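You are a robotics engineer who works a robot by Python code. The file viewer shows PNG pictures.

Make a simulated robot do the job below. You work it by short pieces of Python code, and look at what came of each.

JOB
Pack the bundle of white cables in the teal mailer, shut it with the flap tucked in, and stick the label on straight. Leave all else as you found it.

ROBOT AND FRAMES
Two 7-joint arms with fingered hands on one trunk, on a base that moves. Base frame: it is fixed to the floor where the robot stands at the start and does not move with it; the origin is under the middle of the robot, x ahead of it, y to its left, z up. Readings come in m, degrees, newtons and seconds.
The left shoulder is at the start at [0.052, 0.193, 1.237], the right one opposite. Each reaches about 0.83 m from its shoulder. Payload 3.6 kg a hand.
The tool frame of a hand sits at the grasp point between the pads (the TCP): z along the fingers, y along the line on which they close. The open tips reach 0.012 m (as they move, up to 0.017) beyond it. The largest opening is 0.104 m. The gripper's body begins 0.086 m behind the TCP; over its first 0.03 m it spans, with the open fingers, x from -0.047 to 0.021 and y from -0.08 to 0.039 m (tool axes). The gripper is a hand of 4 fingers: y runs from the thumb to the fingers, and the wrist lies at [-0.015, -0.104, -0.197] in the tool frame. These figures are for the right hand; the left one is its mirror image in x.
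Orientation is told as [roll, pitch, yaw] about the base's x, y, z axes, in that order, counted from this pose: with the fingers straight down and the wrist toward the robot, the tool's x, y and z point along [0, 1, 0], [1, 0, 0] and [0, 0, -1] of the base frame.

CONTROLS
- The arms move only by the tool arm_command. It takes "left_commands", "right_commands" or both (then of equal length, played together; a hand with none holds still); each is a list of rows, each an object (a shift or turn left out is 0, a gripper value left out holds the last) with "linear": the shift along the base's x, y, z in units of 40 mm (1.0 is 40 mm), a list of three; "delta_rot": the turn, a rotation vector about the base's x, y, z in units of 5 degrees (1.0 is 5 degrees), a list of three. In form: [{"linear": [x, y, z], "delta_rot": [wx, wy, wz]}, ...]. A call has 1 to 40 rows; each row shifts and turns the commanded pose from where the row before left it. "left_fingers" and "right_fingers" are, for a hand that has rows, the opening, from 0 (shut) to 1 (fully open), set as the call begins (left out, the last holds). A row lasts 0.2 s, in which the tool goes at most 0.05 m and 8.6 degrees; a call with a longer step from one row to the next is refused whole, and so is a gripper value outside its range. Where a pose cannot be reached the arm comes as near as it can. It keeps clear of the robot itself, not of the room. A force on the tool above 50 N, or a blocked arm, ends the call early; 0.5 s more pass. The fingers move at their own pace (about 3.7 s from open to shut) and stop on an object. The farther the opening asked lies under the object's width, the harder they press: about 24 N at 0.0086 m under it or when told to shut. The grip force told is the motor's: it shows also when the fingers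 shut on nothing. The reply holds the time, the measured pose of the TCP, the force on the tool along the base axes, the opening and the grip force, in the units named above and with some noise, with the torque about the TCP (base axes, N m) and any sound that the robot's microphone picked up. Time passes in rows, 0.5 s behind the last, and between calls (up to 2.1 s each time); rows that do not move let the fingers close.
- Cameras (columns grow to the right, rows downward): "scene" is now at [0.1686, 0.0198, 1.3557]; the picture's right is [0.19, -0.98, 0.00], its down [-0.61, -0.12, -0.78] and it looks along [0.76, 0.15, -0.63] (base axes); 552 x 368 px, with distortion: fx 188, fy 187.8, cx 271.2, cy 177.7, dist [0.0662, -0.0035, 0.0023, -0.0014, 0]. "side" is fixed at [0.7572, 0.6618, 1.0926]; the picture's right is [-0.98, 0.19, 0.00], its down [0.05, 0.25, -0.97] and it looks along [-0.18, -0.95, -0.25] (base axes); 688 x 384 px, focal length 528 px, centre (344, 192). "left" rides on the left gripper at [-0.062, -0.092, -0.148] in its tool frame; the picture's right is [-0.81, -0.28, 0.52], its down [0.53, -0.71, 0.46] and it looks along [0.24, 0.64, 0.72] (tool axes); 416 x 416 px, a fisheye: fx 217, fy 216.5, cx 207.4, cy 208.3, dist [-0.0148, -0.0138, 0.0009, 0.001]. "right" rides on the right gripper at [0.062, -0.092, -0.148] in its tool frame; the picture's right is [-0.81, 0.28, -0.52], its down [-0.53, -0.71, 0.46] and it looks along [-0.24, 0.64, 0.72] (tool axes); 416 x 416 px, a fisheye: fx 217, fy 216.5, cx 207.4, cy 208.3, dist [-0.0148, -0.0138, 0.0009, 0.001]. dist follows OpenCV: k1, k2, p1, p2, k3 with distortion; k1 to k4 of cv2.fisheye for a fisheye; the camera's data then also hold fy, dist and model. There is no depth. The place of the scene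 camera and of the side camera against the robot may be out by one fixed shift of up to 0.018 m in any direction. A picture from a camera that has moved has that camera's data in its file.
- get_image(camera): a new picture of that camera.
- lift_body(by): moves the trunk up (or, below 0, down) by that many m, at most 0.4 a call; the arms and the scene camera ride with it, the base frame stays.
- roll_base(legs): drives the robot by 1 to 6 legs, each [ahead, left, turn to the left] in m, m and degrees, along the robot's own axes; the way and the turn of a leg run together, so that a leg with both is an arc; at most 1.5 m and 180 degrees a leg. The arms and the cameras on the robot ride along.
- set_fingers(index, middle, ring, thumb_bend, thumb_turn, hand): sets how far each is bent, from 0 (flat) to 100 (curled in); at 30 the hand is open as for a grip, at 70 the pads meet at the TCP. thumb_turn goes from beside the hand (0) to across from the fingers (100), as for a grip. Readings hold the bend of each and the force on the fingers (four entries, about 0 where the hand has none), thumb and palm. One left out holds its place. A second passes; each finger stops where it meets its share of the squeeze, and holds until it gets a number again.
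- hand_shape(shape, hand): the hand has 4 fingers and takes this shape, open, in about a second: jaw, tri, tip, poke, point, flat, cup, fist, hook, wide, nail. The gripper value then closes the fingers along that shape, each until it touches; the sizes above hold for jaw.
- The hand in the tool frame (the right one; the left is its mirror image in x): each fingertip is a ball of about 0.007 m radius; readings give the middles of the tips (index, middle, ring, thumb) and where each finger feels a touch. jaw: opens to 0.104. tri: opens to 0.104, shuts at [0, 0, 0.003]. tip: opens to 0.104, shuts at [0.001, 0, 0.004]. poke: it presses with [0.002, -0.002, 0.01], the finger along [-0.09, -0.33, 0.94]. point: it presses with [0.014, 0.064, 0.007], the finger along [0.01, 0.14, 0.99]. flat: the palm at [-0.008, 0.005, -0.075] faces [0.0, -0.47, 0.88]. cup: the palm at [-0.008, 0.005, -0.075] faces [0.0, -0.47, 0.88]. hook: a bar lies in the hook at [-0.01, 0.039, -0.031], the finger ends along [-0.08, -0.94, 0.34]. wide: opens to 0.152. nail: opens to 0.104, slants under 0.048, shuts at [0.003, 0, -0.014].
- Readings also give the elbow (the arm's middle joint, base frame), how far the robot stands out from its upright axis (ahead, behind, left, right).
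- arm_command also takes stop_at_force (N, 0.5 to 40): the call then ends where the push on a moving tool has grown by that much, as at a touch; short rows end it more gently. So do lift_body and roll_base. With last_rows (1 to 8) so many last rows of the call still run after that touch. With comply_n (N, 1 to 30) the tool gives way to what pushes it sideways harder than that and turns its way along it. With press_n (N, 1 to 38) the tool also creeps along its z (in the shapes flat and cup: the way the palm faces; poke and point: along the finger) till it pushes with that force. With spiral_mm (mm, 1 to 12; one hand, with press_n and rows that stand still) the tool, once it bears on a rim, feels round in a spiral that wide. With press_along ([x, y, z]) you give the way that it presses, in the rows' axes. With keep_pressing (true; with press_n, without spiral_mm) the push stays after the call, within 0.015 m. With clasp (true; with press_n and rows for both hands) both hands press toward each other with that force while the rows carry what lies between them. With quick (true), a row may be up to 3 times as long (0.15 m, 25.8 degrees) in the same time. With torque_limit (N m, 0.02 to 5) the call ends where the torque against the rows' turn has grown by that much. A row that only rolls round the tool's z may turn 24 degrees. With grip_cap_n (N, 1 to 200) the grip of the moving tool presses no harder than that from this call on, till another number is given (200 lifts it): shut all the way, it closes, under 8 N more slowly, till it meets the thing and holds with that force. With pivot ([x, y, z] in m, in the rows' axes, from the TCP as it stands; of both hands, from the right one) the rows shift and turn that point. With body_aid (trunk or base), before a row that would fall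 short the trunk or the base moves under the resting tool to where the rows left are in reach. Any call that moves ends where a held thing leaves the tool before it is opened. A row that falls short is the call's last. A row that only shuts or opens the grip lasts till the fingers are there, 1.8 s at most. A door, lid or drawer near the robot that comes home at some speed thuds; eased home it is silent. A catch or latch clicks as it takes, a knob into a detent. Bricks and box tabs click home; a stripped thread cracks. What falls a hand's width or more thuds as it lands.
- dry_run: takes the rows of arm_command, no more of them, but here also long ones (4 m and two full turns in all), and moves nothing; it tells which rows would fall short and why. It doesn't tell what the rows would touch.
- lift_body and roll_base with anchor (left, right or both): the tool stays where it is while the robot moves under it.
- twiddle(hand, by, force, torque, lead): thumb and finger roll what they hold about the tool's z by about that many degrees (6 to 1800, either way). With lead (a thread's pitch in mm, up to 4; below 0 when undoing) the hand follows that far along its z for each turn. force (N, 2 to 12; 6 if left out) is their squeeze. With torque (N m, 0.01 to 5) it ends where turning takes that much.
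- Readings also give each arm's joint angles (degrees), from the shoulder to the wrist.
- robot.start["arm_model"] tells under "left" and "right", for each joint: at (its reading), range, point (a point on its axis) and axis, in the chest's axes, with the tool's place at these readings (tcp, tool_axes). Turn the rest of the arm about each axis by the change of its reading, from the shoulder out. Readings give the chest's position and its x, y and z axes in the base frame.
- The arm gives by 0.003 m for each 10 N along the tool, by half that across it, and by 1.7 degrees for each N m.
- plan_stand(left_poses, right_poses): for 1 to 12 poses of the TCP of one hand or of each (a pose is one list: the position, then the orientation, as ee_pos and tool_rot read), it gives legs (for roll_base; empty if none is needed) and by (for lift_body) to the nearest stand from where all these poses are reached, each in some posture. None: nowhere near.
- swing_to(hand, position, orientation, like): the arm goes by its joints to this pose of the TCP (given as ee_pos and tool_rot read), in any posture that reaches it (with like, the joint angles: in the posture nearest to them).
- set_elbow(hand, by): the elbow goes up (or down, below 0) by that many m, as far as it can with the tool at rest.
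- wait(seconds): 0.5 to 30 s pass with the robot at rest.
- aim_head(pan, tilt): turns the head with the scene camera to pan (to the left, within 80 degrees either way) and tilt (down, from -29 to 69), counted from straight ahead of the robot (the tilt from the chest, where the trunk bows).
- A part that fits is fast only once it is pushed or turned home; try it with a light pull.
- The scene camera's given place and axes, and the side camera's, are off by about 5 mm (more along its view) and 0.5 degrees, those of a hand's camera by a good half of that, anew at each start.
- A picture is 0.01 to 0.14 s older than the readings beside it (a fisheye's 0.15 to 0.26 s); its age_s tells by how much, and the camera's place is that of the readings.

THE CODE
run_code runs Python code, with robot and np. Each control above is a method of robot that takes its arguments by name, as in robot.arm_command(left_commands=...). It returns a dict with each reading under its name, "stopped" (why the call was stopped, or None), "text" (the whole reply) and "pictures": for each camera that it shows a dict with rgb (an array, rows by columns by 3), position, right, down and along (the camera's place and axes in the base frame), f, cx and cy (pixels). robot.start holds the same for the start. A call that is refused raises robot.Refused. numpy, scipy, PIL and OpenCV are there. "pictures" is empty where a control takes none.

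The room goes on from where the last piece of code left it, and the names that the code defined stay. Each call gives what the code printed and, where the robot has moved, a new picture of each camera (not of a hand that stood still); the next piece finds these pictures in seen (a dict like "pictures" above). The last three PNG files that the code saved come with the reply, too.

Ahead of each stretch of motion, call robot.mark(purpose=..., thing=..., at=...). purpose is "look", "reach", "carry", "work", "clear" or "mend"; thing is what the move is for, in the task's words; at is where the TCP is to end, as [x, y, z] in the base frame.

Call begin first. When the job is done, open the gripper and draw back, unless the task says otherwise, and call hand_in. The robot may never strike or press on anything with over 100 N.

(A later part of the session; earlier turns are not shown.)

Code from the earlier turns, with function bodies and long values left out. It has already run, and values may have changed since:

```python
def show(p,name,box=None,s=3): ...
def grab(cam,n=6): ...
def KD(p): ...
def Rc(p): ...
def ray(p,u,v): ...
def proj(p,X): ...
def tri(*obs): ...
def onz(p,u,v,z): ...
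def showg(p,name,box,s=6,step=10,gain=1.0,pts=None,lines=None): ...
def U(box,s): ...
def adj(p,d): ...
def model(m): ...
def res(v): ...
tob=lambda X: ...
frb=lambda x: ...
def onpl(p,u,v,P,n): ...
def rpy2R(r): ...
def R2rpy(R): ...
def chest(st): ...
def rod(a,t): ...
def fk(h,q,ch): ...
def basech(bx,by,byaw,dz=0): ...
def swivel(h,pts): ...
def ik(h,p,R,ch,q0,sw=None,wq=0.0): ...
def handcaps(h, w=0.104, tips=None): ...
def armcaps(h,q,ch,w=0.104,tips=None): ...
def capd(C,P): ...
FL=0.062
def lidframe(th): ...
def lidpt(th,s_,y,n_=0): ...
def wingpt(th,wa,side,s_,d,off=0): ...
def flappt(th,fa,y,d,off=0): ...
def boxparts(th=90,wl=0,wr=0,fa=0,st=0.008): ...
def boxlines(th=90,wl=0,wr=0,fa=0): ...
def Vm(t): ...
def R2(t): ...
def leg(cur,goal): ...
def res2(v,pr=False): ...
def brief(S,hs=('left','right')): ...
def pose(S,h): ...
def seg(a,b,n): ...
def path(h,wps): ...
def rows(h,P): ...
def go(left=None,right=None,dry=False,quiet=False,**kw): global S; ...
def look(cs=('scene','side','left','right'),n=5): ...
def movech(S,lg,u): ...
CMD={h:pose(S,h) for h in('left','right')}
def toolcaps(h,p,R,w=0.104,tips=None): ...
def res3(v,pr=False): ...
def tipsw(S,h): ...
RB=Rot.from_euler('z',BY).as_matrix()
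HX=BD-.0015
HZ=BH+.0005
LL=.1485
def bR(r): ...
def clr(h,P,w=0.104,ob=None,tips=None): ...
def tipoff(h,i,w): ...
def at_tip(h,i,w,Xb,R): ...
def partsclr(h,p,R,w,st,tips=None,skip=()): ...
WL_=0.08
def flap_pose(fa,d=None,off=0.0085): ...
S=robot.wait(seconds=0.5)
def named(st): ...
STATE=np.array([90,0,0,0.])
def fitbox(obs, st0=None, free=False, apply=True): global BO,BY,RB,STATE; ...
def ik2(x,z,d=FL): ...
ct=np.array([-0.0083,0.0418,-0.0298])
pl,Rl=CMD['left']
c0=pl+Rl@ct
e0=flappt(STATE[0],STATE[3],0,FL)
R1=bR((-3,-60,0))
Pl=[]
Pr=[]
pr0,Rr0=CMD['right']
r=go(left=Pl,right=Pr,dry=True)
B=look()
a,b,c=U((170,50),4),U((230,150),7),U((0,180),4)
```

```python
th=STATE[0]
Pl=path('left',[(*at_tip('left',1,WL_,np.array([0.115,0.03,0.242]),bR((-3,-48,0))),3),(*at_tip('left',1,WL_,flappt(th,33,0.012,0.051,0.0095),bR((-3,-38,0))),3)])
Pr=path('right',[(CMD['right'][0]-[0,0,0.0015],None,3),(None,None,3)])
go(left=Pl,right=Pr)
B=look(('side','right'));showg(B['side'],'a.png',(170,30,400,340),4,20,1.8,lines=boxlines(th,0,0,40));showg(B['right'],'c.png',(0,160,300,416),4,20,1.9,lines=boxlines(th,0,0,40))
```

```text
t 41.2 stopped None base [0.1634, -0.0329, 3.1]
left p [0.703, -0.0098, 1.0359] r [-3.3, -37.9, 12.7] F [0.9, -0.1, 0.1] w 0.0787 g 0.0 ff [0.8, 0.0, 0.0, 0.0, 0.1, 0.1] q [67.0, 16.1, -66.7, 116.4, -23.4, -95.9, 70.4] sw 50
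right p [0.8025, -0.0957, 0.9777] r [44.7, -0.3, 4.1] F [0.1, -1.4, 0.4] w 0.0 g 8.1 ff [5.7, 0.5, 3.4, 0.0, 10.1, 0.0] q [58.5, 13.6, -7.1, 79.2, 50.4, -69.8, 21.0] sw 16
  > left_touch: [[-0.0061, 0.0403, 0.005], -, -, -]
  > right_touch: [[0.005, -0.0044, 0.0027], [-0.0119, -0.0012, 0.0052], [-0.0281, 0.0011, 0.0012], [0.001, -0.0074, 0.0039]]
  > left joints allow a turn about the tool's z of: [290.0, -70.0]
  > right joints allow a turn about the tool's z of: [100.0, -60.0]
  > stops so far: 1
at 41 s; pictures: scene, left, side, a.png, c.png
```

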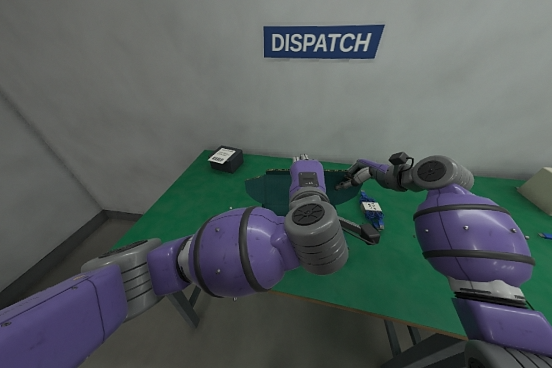

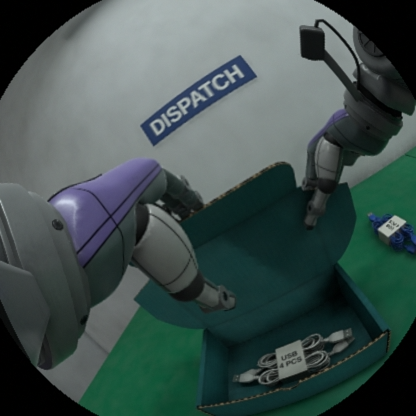

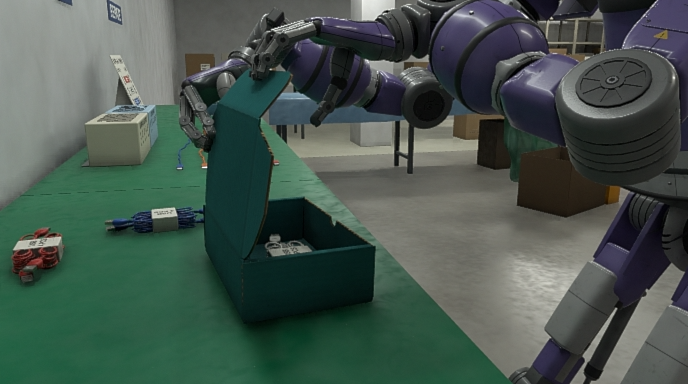

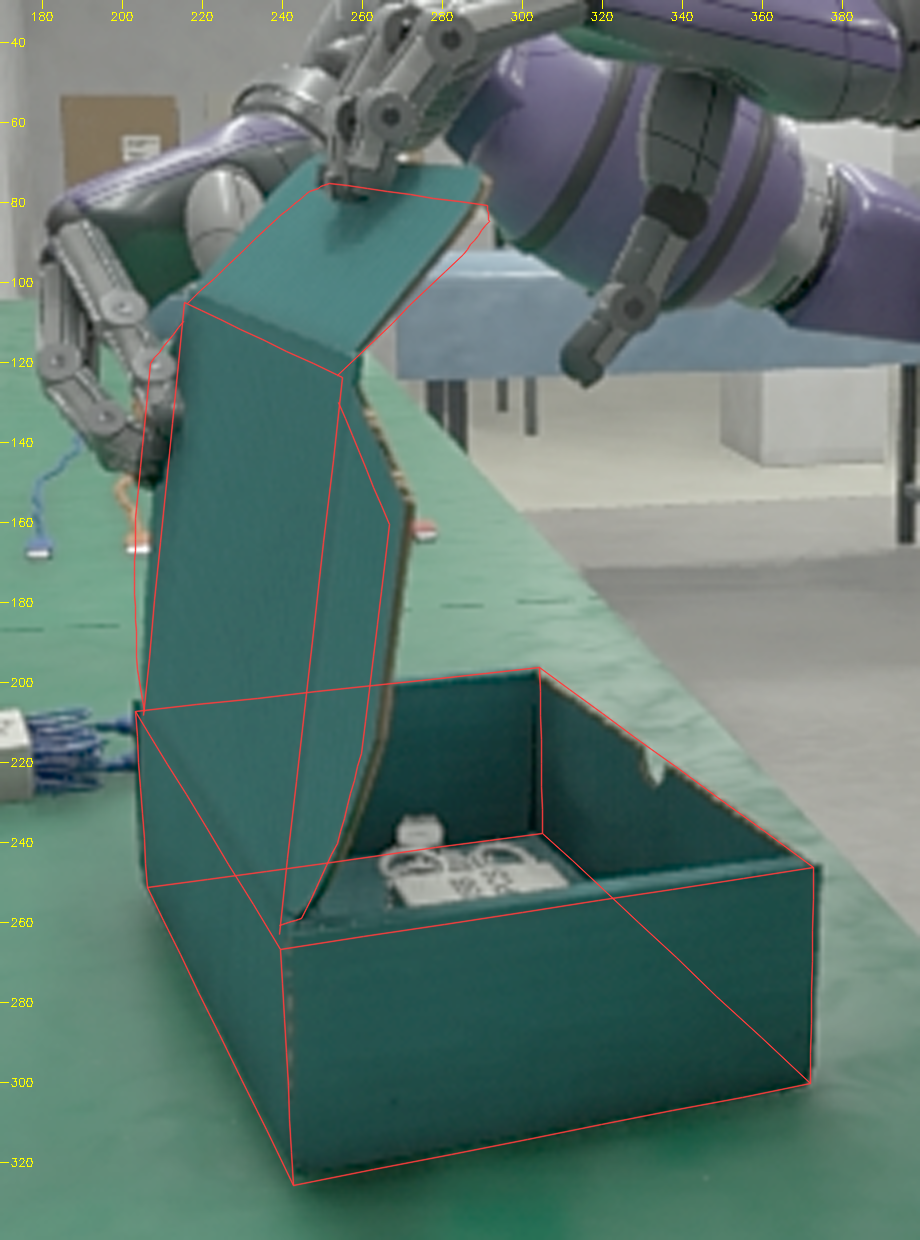

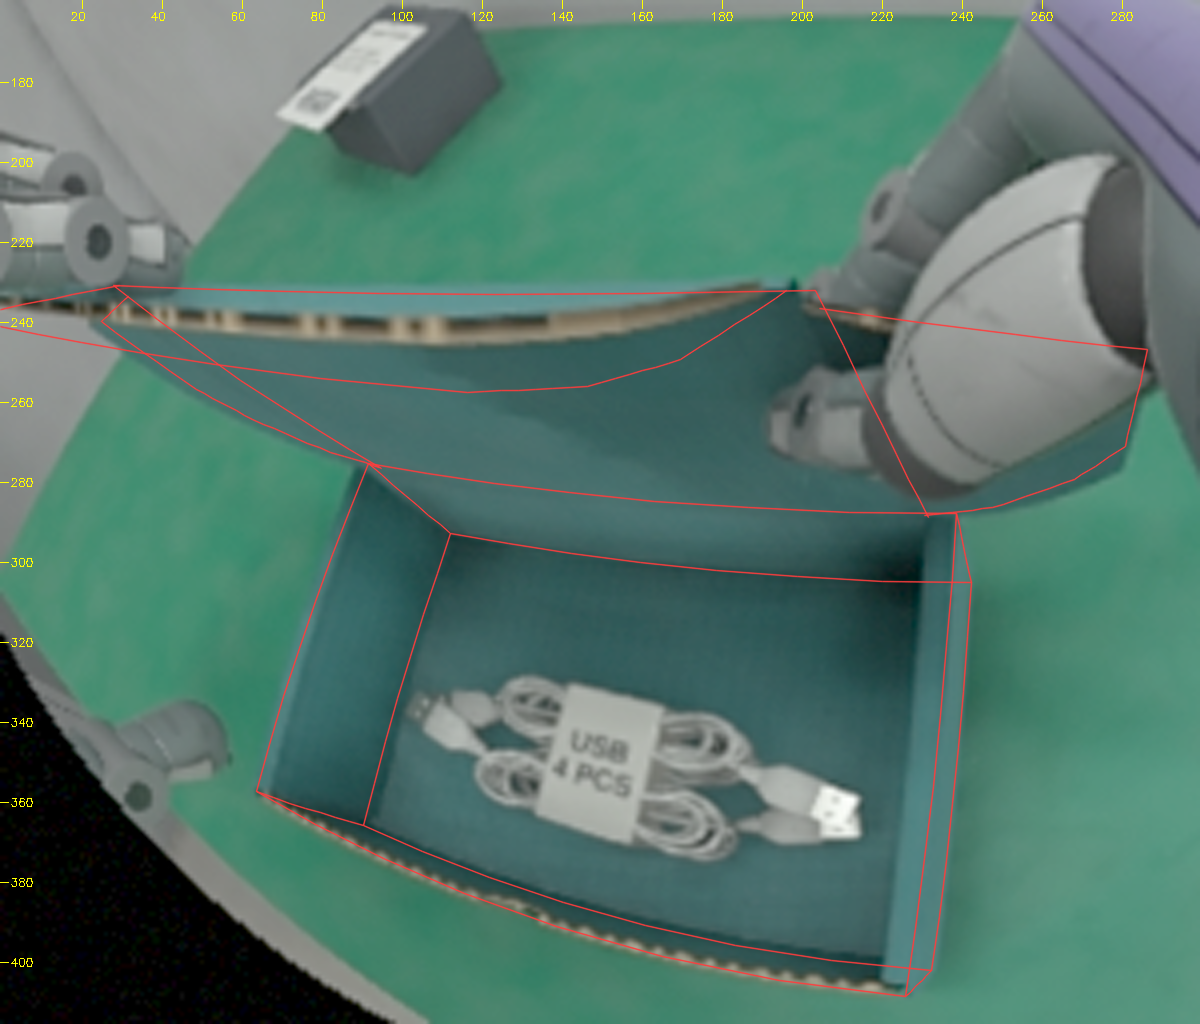

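```python
Pl=[];N=12
for u in np.arange(1,N+1)/N:
    fa=33+102*u;Pl.append(at_tip('left',1,WL_,flappt(th+1,fa,0.012,0.051-0.006*u,0.0075),bR((-3,-38-7*min(1,2*u),0))))
print(partsclr('left',*Pl[-1],WL_,(th+1,0,0,135)),partsclr('right',*CMD['right'],0.003,(th+1,0,0,135)))
Pr=path('right',[(CMD['right'][0]-[0,0,0.002],None,2),(None,None,N-2)])
r=go(left=Pl,right=Pr,dry=True)
if 'every row is in reach' in r['text']:
    robot.mark(purpose='work',thing='tuck flap of the teal mailer',at=Pl[-1][0].tolist())
    go(left=Pl,right=Pr,stop_at_force=20)
    B=look();showg(B['side'],'a.png',(170,30,400,340),4,20,1.8,lines=boxlines(th,0,0,135));showg(B['right'],'c.png',(0,160,300,416),4,20,1.9,lines=boxlines(th,0,0,135))
```

```text
{'flap': (0.0004, 'ft')} {'lid': (-0.0003, 'tt'), 'flap': (0.0017, 't'), 'wr': (-0.0017, 'ft')}
every row is in reach
t 45.3 stopped None base [0.1634, -0.0329, 3.1]
left p [0.7019, -0.0113, 0.9577] r [-2.9, -45.2, 12.3] F [-1.9, -1.8, 4.1] w 0.0764 g 0.1 ff [0.0, 3.7, 0.1, 0.0, 0.0, 0.1] q [60.8, 18.4, -76.4, 107.0, -39.1, -87.1, 84.2] sw 53
right p [0.8053, -0.0946, 0.975] r [44.9, -0.1, 3.9] F [1.2, 0.4, -1.2] w 0.0 g 7.9 ff [6.1, 1.3, 2.5, 0.0, 8.3, 0.0] q [58.4, 13.4, -7.1, 78.7, 50.3, -69.4, 20.7] sw 16
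  > left_touch: [-, [0.0144, 0.0438, 0.0122], -, -]
  > right_touch: [[0.0052, -0.0042, 0.0029], [-0.0122, -0.0009, 0.0059], [-0.0278, 0.0011, 0.0007], [0.0008, -0.0062, 0.004]]
  > left joints allow a turn about the tool's z of: [130.0, -100.0]
  > right joints allow a turn about the tool's z of: [100.0, -60.0]
  > stops so far: 1
at 45 s; pictures: scene, right, left, side, a.png, c.png
```

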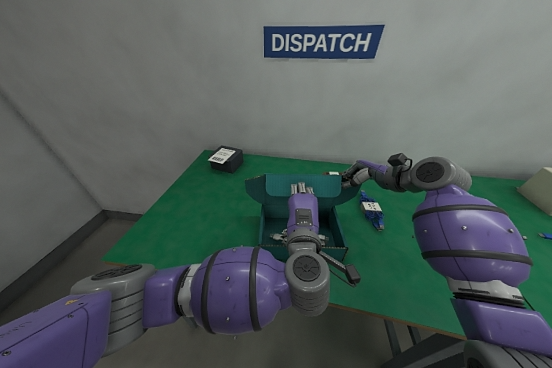

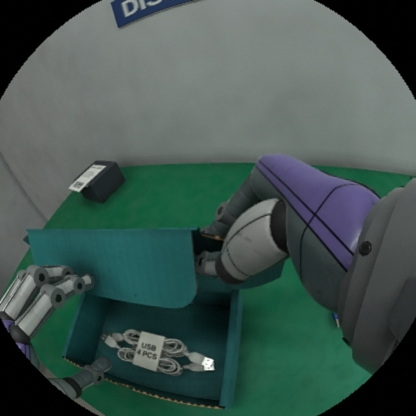

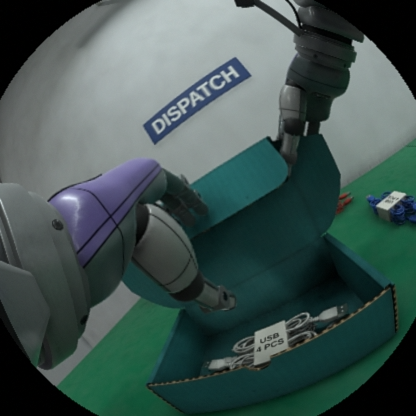

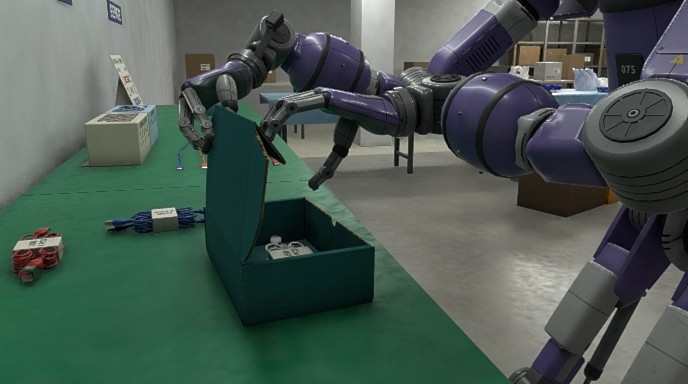

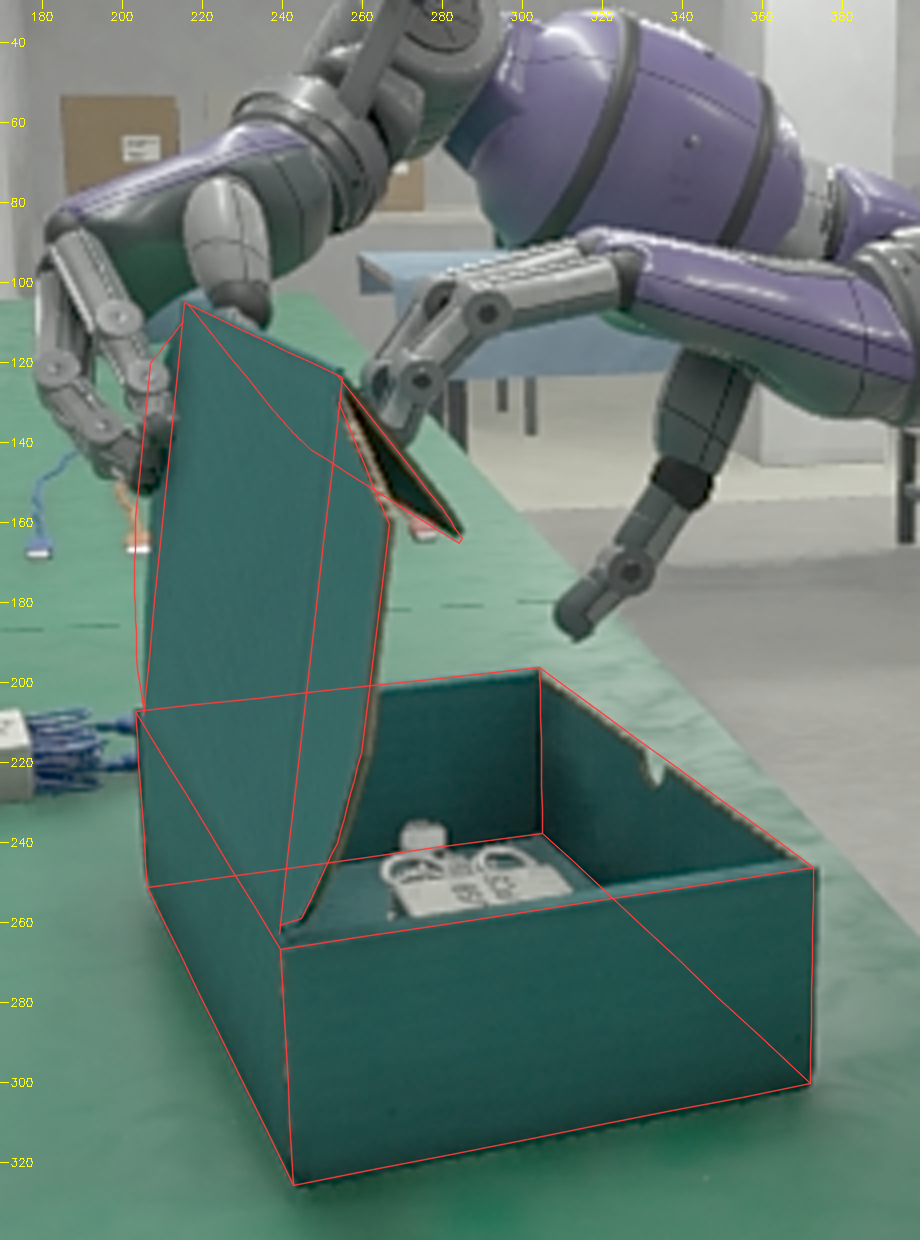

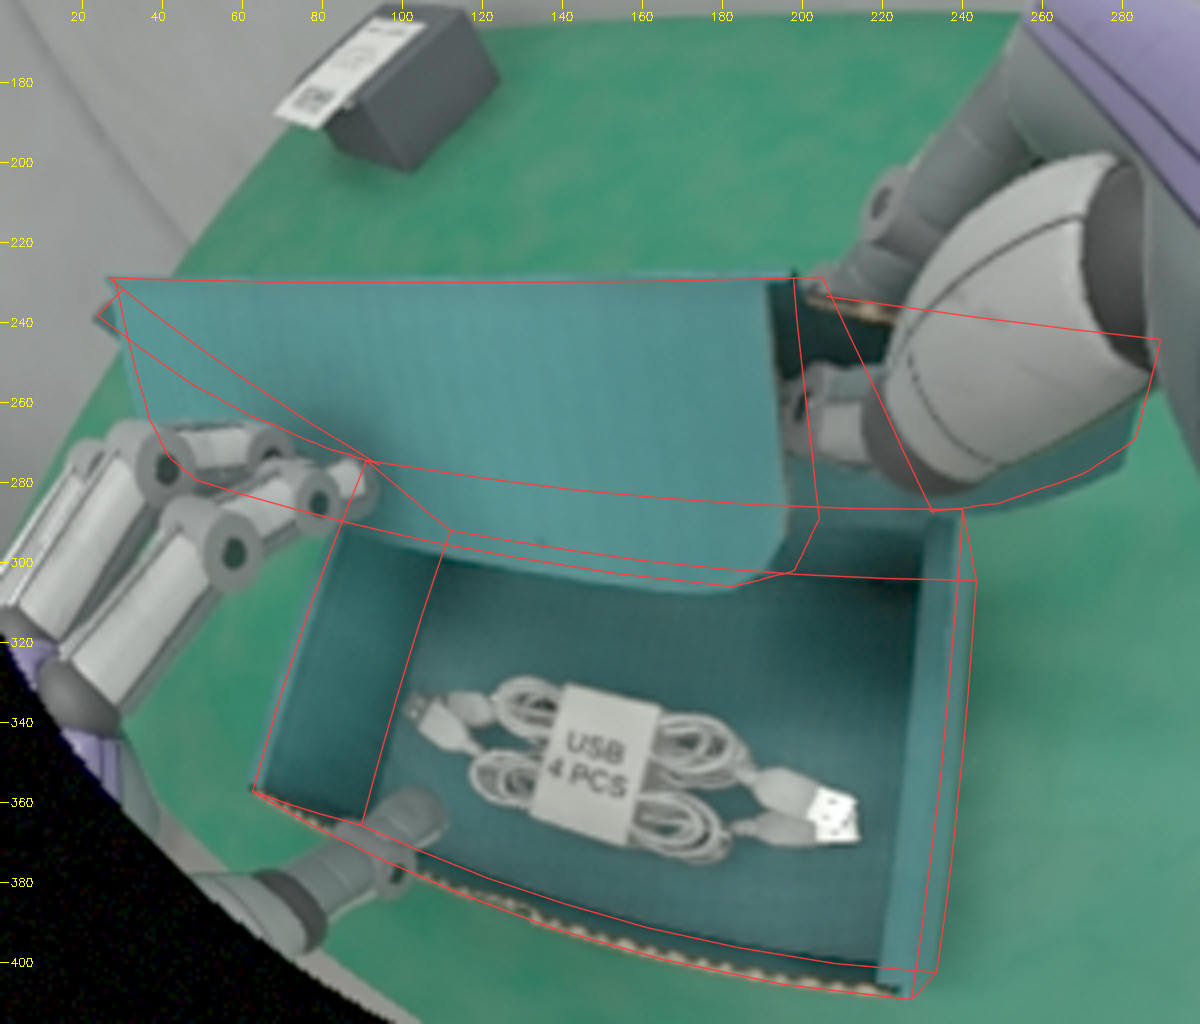

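```python
R=bR((-3,-45,0))
Pl=[at_tip('left',1,WL_,flappt(th,fa,0.012,d,0.009),R) for fa,d in((122,.046),(107,.048),(92,.052),(80,.06))]+[at_tip('left',1,WL_,flappt(th,75,0.03,0.075,0.009),bR((-10,-42,0)))]
robot.mark(purpose='clear',thing='tuck flap of the teal mailer',at=Pl[-1][0].tolist())
go(left=Pl)
B=look();showg(B['side'],'a.png',(170,30,400,340),4,20,1.8,lines=boxlines(th,0,0,90));showg(B['right'],'c.png',(0,160,300,416),4,20,1.9,lines=boxlines(th,0,0,90))
```

```text
t 46.8 stopped None base [0.1633, -0.0329, 3.1]
left p [0.6542, -0.0002, 1.006] r [-10.2, -41.9, 12.5] F [-0.7, 0.4, 0.2] w 0.0784 g 0.1 ff [0.1, 0.0, 0.1, 0.0, 0.0, 0.1] q [59.3, 25.1, -72.8, 125.9, -33.0, -90.6, 79.6] sw 52
  > right_touch: [[0.0045, -0.0027, 0.0033], [-0.0118, -0.0017, 0.0057], [-0.0275, 0.0004, 0.0], [0.0006, -0.0057, 0.004]]
  > left joints allow a turn about the tool's z of: [120.0, -80.0]
  > stops so far: 1
at 47 s; pictures: scene, left, side, a.png, c.png
```

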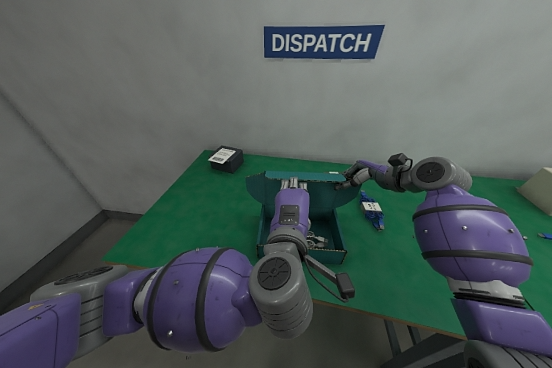

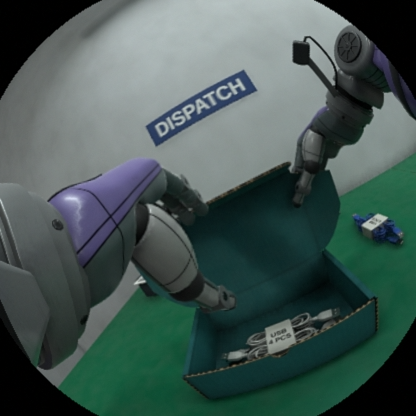

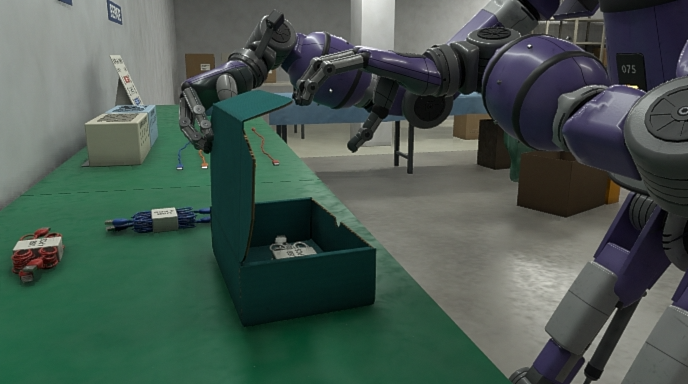

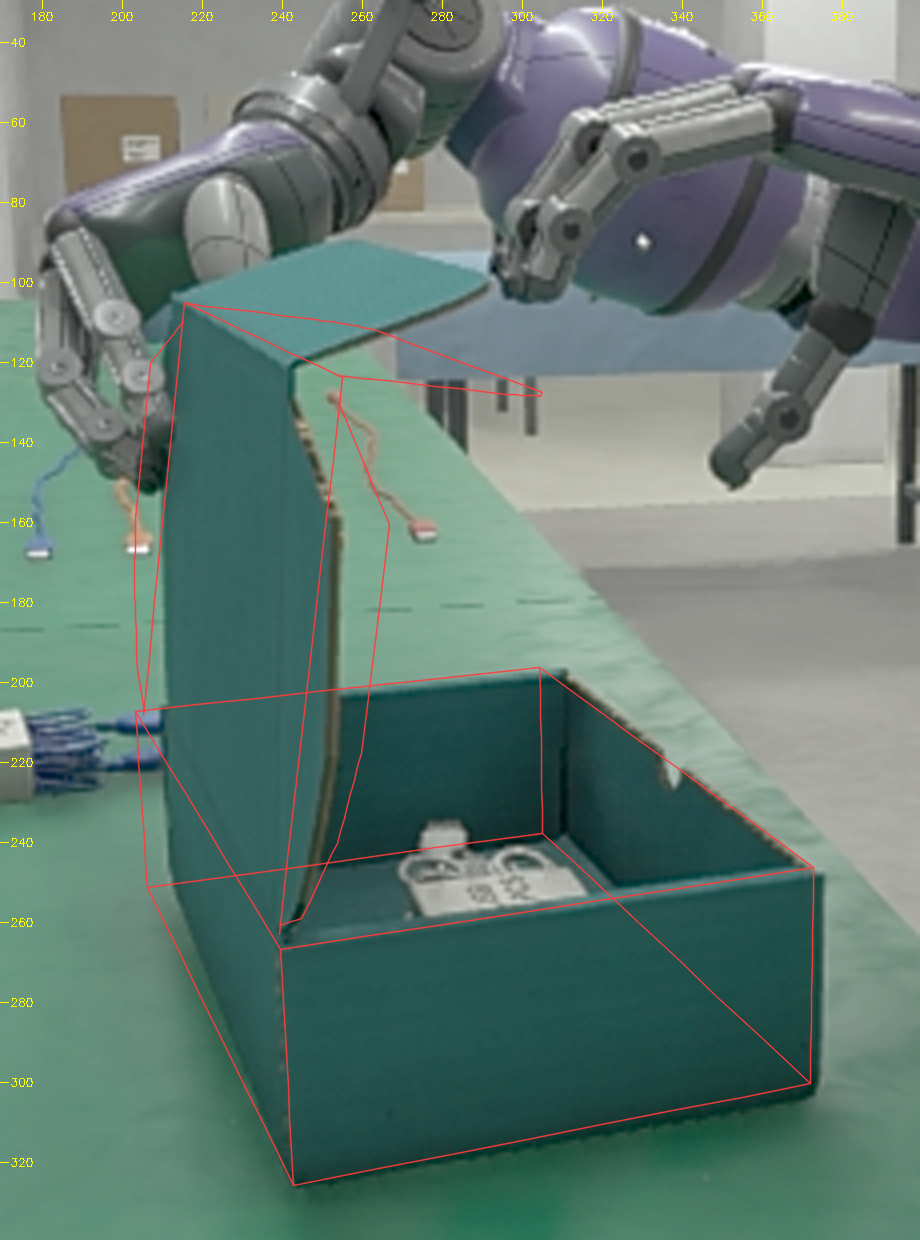

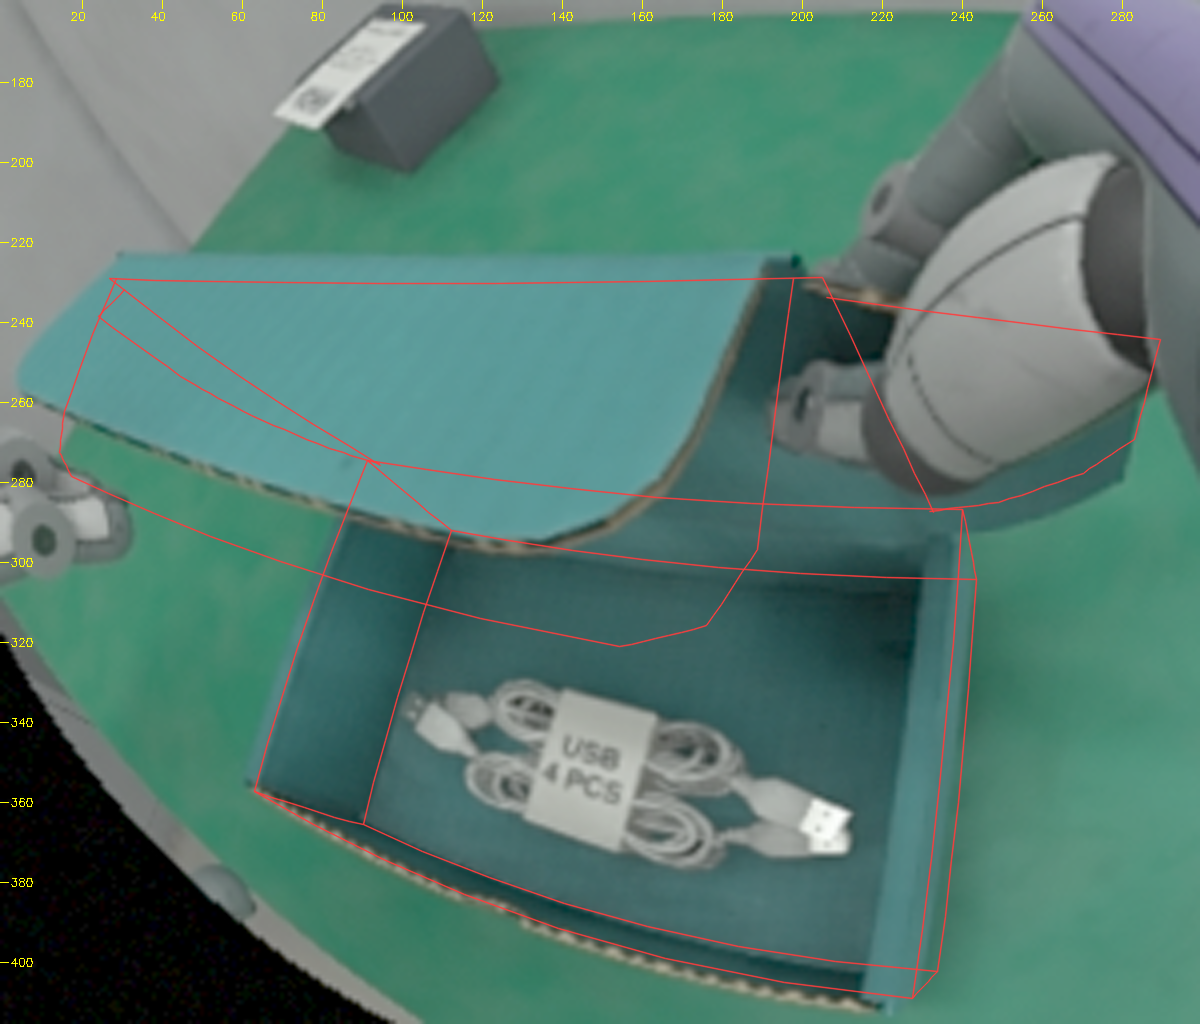

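```python
a,c=U((170,30),4),U((0,160),4)
fitbox([(B['side'],dict(FLT=a(825,874),FLB=a(816,1093),BLB=a(295,1186),BLT=a(277,946),FRT=a(565,669),BRT=a(161,709),WL=a(337,516),CL=a(291,368),SL=a(420,320))),
 (B['right'],dict(FLT=c(244,786),FRT=c(892,1018),CR=c(799,260),E=c(300,505),E2=c(60,412),SR=c(725,380)))],[88,0,0,65],free=True)
def wingframe(th,wa,sd):
    es,n=lidframe(th);w=np.radians(wa);ey=np.array([0,sd,0.]);return es,ey*np.cos(w)+n*np.sin(w),ey*np.sin(w)-n*np.cos(w)
def wing_pose(sd,th,wa,g=0,a=50,s_=0.108,d=0.034,back=0,dz=0):
    es,ed,en=wingframe(th,wa,sd);a=np.radians(a);g=np.radians(g);z0=-(np.cos(a)*ed+np.sin(a)*es)
    z=z0*np.cos(g)-en*np.sin(g);y=en*np.cos(g)+z0*np.sin(g);R=RB@np.array([np.cross(y,z),y,z]).T
    return frb(wingpt(th,wa,sd,s_,d)+0.003*(z0-z)-z*back+[0,0,dz]),R
th0=STATE[0]
def fold_sched(gmax,wmax=98):
    L=[(th0+(78-th0)*u,wmax*u,gmax*np.clip((wmax*u-40)/(wmax-40),0,1)) for u in np.linspace(0,1,8)]
    return L+[(t,wmax,gmax) for t in np.linspace(78,44,5)[1:]]
for gm in(20,25,30):
    print(gm);go(left=[wing_pose(1,*q) for q in fold_sched(gm)],right=[wing_pose(-1,*q) for q in fold_sched(gm)],dry=True)
for q in fold_sched(25):
    p,R=wing_pose(1,*q);print(np.round(q),R2rpy(R).round(0),tob(p+R@[.015,-.104,-.197]),partsclr('left',p,R,0.003,(q[0],q[1],q[1],65)))
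```

```text
FLT [-0.5  0.2] FLB [ 0.4 -0.6] BLB [-1.  -1.5] BLT [ 1.  -0.1] FRT [0.  0.6] BRT [-0.6 -0.4] WL [-0.   0.3] CL [3.1 0.1] SL [-3.8] 
FLT [-0.1 -0.4] FRT [-2.6  0.4] CR [ 0.6 -0. ] E [-0.5] E2 [-0.4] SR [0.] 
box [ 0.6376 -0.0181] yaw 10.6 lid,wl,wr,flap [85.4 -2.3  0.  73.3] dz -0.0004 tilt [ 0.2 -0.6]
20
every row is in reach
25
every row is in reach
30
every row is in reach
[85.  0.  0.] [-40.  -5.  11.] [0.0301 0.2801 0.309 ] {'wl': (0.001, 'ft')}
[84. 14.  0.] [-41.  -5.  25.] [-0.0127  0.2498  0.3029] {'wl': (0.001, 'ft')}
[83. 28.  0.] [-43.  -6.  39.] [-0.0469  0.2111  0.2963] {'wl': (0.001, 'ft')}
[82. 42.  1.] [-45.  -5.  52.] [-0.0693  0.1691  0.2913] {'wl': (0.001, 'ft')}
[81. 56.  7.] [-47.  -0.  62.] [-0.0765  0.1425  0.294 ] {'wl': (0.0009, 'ft')}
[80. 70. 13.] [-49.   5.  71.] [-0.0807  0.1177  0.2952] {'wl': (0.0005, 't')}
[79. 84. 19.] [-52.  11.  80.] [-0.0829  0.0944  0.295 ] {'flap': (0.0128, 't'), 'wl': (-0.0019, 't')}
[78. 98. 25.] [-55.  17.  88.] [-0.0833  0.0722  0.2931] {'flap': (0.012, 't'), 'wl': (-0.0042, 't')}
[70. 98. 25.] [-64.  15.  86.] [-0.1138  0.0722  0.2556] {'flap': (0.012, 't'), 'wl': (-0.0042, 't')}
[61. 98. 25.] [-72.  12.  84.] [-0.1385  0.0722  0.214 ] {'flap': (0.012, 't'), 'wl': (-0.0042, 't')}
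[52. 98. 25.] [-80.  10.  82.] [-0.1567  0.0722  0.1693] {'flap': (0.012, 't'), 'wl': (-0.0042, 't')}
[44. 98. 25.] [-89.   7.  81.] [-0.1681  0.0722  0.1223] {'flap': (0.012, 't'), 'wl': (-0.0042, 't'), 'base': (0.0127, 'ft')}
at 47 s; pictures: scene, side
```

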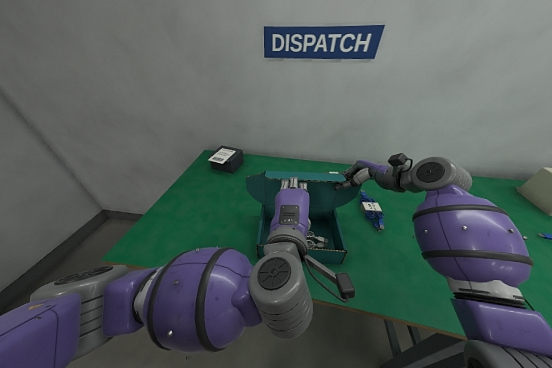

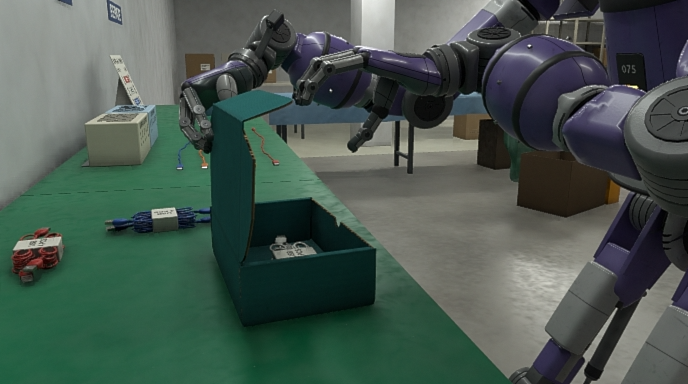

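```python
for gm in(0,10,15):
    print(gm);go(left=[wing_pose(1,*q) for q in fold_sched(gm)],right=[wing_pose(-1,*q) for q in fold_sched(gm)],dry=True)
def caps2(C1,C2):
    best=(9,)
    for a,b,r,n in C2:
        d=capd(C1,np.linspace(a,b,8))
        if d[0]-r<best[0]:best=(round(d[0]-r,4),d[1],n)
    return best
ch=chest(S)
for sw in(40,70):
  ql,qr=np.array(S['left_joint angles']),np.array(S['right_joint angles'])
  for q in fold_sched(22)[::1]:
    ql,e1=ik('left',*wing_pose(1,*q),ch,ql,sw);qr,e2=ik('right',*wing_pose(-1,*q),ch,qr,sw)
    if q[1]>80 or q[1]==0:print(sw,np.round(q),round(e1),round(e2),ql.round(0),qr.round(0),caps2(armcaps('left',ql,ch,.003),armcaps('right',qr,ch,.003)))
print(tob(CMD['right'][0]),tob(wing_pose(-1,th0,0)[0]))
showg(B['left'],'a.png',(110,100,400,416),4,20,1.9,lines=boxlines(*STATE),pts=np.vstack([tipsw(S,'left'),tipsw(S,'right')]))
showg(B['scene'],'b.png',(230,150,390,280),7,20,1.9,lines=boxlines(*STATE),pts=np.vstack([tipsw(S,'left'),tipsw(S,'right')]))
showg(B['right'],'c.png',(0,160,300,416),4,20,1.9,lines=boxlines(*STATE),pts=np.vstack([tipsw(S,'left'),tipsw(S,'right')]))
```

```text
0
left hand would fall short: row 7, 8, 12 (row 7: the arm would meet the other arm; short by 0.004 m and 6.0 degrees; another posture of the arm reaches the last pose; with body_aid the robot looks for a place from which the rows are in reach)
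right hand would fall short: row 7, 8 (row 7: the arm would meet the robot's body; short by 0.002 m and 4.0 degrees; another posture of the arm reaches the last pose; with body_aid the robot looks for a place from which the rows are in reach)
10
every row is in reach
15
right hand would fall short: row 8, 9, 10, 11, 12 (row 8: the arm would meet the robot's body; short by 0.002 m and 3.0 degrees; another posture of the arm reaches the last pose; with body_aid the robot looks for a place from which the rows are in reach)
40 [85.  0.  0.] 0 0 [ 51.  33. -20.  97.  51. -58.  41.] [ 65.  30. -26.  75.  71. -59.  15.] (0.2547, 'ft', 'ft')
40 [79. 84. 17.] 0 0 [  53.   21.  -48.  113.  -15. -102.  141.] [ 51.  24. -41. 111.  -6. -86. 128.] (0.0704, 'wr', 'wr')
40 [78. 98. 22.] 0 0 [  56.   18.  -51.  110.  -15. -108.  153.] [ 53.  22. -45. 110.  -8. -92. 141.] (0.0205, 'wr', 'wr')
40 [70. 98. 22.] 0 0 [  51.   20.  -55.  112.  -26. -103.  159.] [ 47.  24. -46. 113. -18. -84. 147.] (0.0205, 'wr', 'wr')
40 [61. 98. 22.] 0 0 [ 46.  21. -59. 111. -37. -98. 166.] [ 41.  26. -48. 113. -30. -76. 157.] (0.0205, 'wr', 'wr')
40 [52. 98. 22.] 0 0 [ 36.  18. -54. 107. -53. -88. 170.] [ 36.  27. -50. 109. -44. -69. 168.] (0.0206, 'wr', 'wr')
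40 [44. 98. 22.] 3 1 [ 15.  -3. -28. 101. -82. -56. 170.] [ 19.  11. -29. 103. -67. -45. 170.] (0.0225, 'wr', 'wr')
70 [85.  0.  0.] 0 0 [ 68.  51. -52.  97.  57. -39.  59.] [ 79.  43. -59.  75.  92. -40.  18.] (0.2547, 'ft', 'ft')
70 [79. 84. 17.] 0 0 [  77.   32.  -77.  113.    7. -104.  167.] [ 75.  38. -71. 111.   8. -85. 153.] (0.0704, 'wr', 'wr')
70 [78. 98. 22.] 0 0 [  70.   26.  -68.  110.    1. -110.  170.] [ 76.  34. -74. 110.   9. -92. 166.] (0.0205, 'wr', 'wr')
70 [70. 98. 22.] 0 0 [  61.   25.  -67.  112.  -16. -107.  170.] [ 68.  35. -73. 113.  -6. -89. 170.] (0.0206, 'wr', 'wr')
70 [61. 98. 22.] 0 0 [  50.   23.  -64.  111.  -33. -101.  170.] [ 54.  34. -65. 113. -24. -83. 170.] (0.0207, 'wr', 'wr')
70 [52. 98. 22.] 1 0 [ 36.  18. -54. 107. -53. -88. 170.] [ 38.  28. -53. 109. -43. -71. 170.] (0.0209, 'wr', 'wr')
70 [44. 98. 22.] 4 1 [ 17.  -0. -31. 101. -79. -60. 170.] [ 20.  12. -30. 103. -66. -46. 170.] (0.0231, 'wr', 'wr')
[ 0.1475 -0.107   0.1731] [ 0.145  -0.142   0.1766]
at 47 s; pictures: scene, side, a.png, b.png, c.png
```

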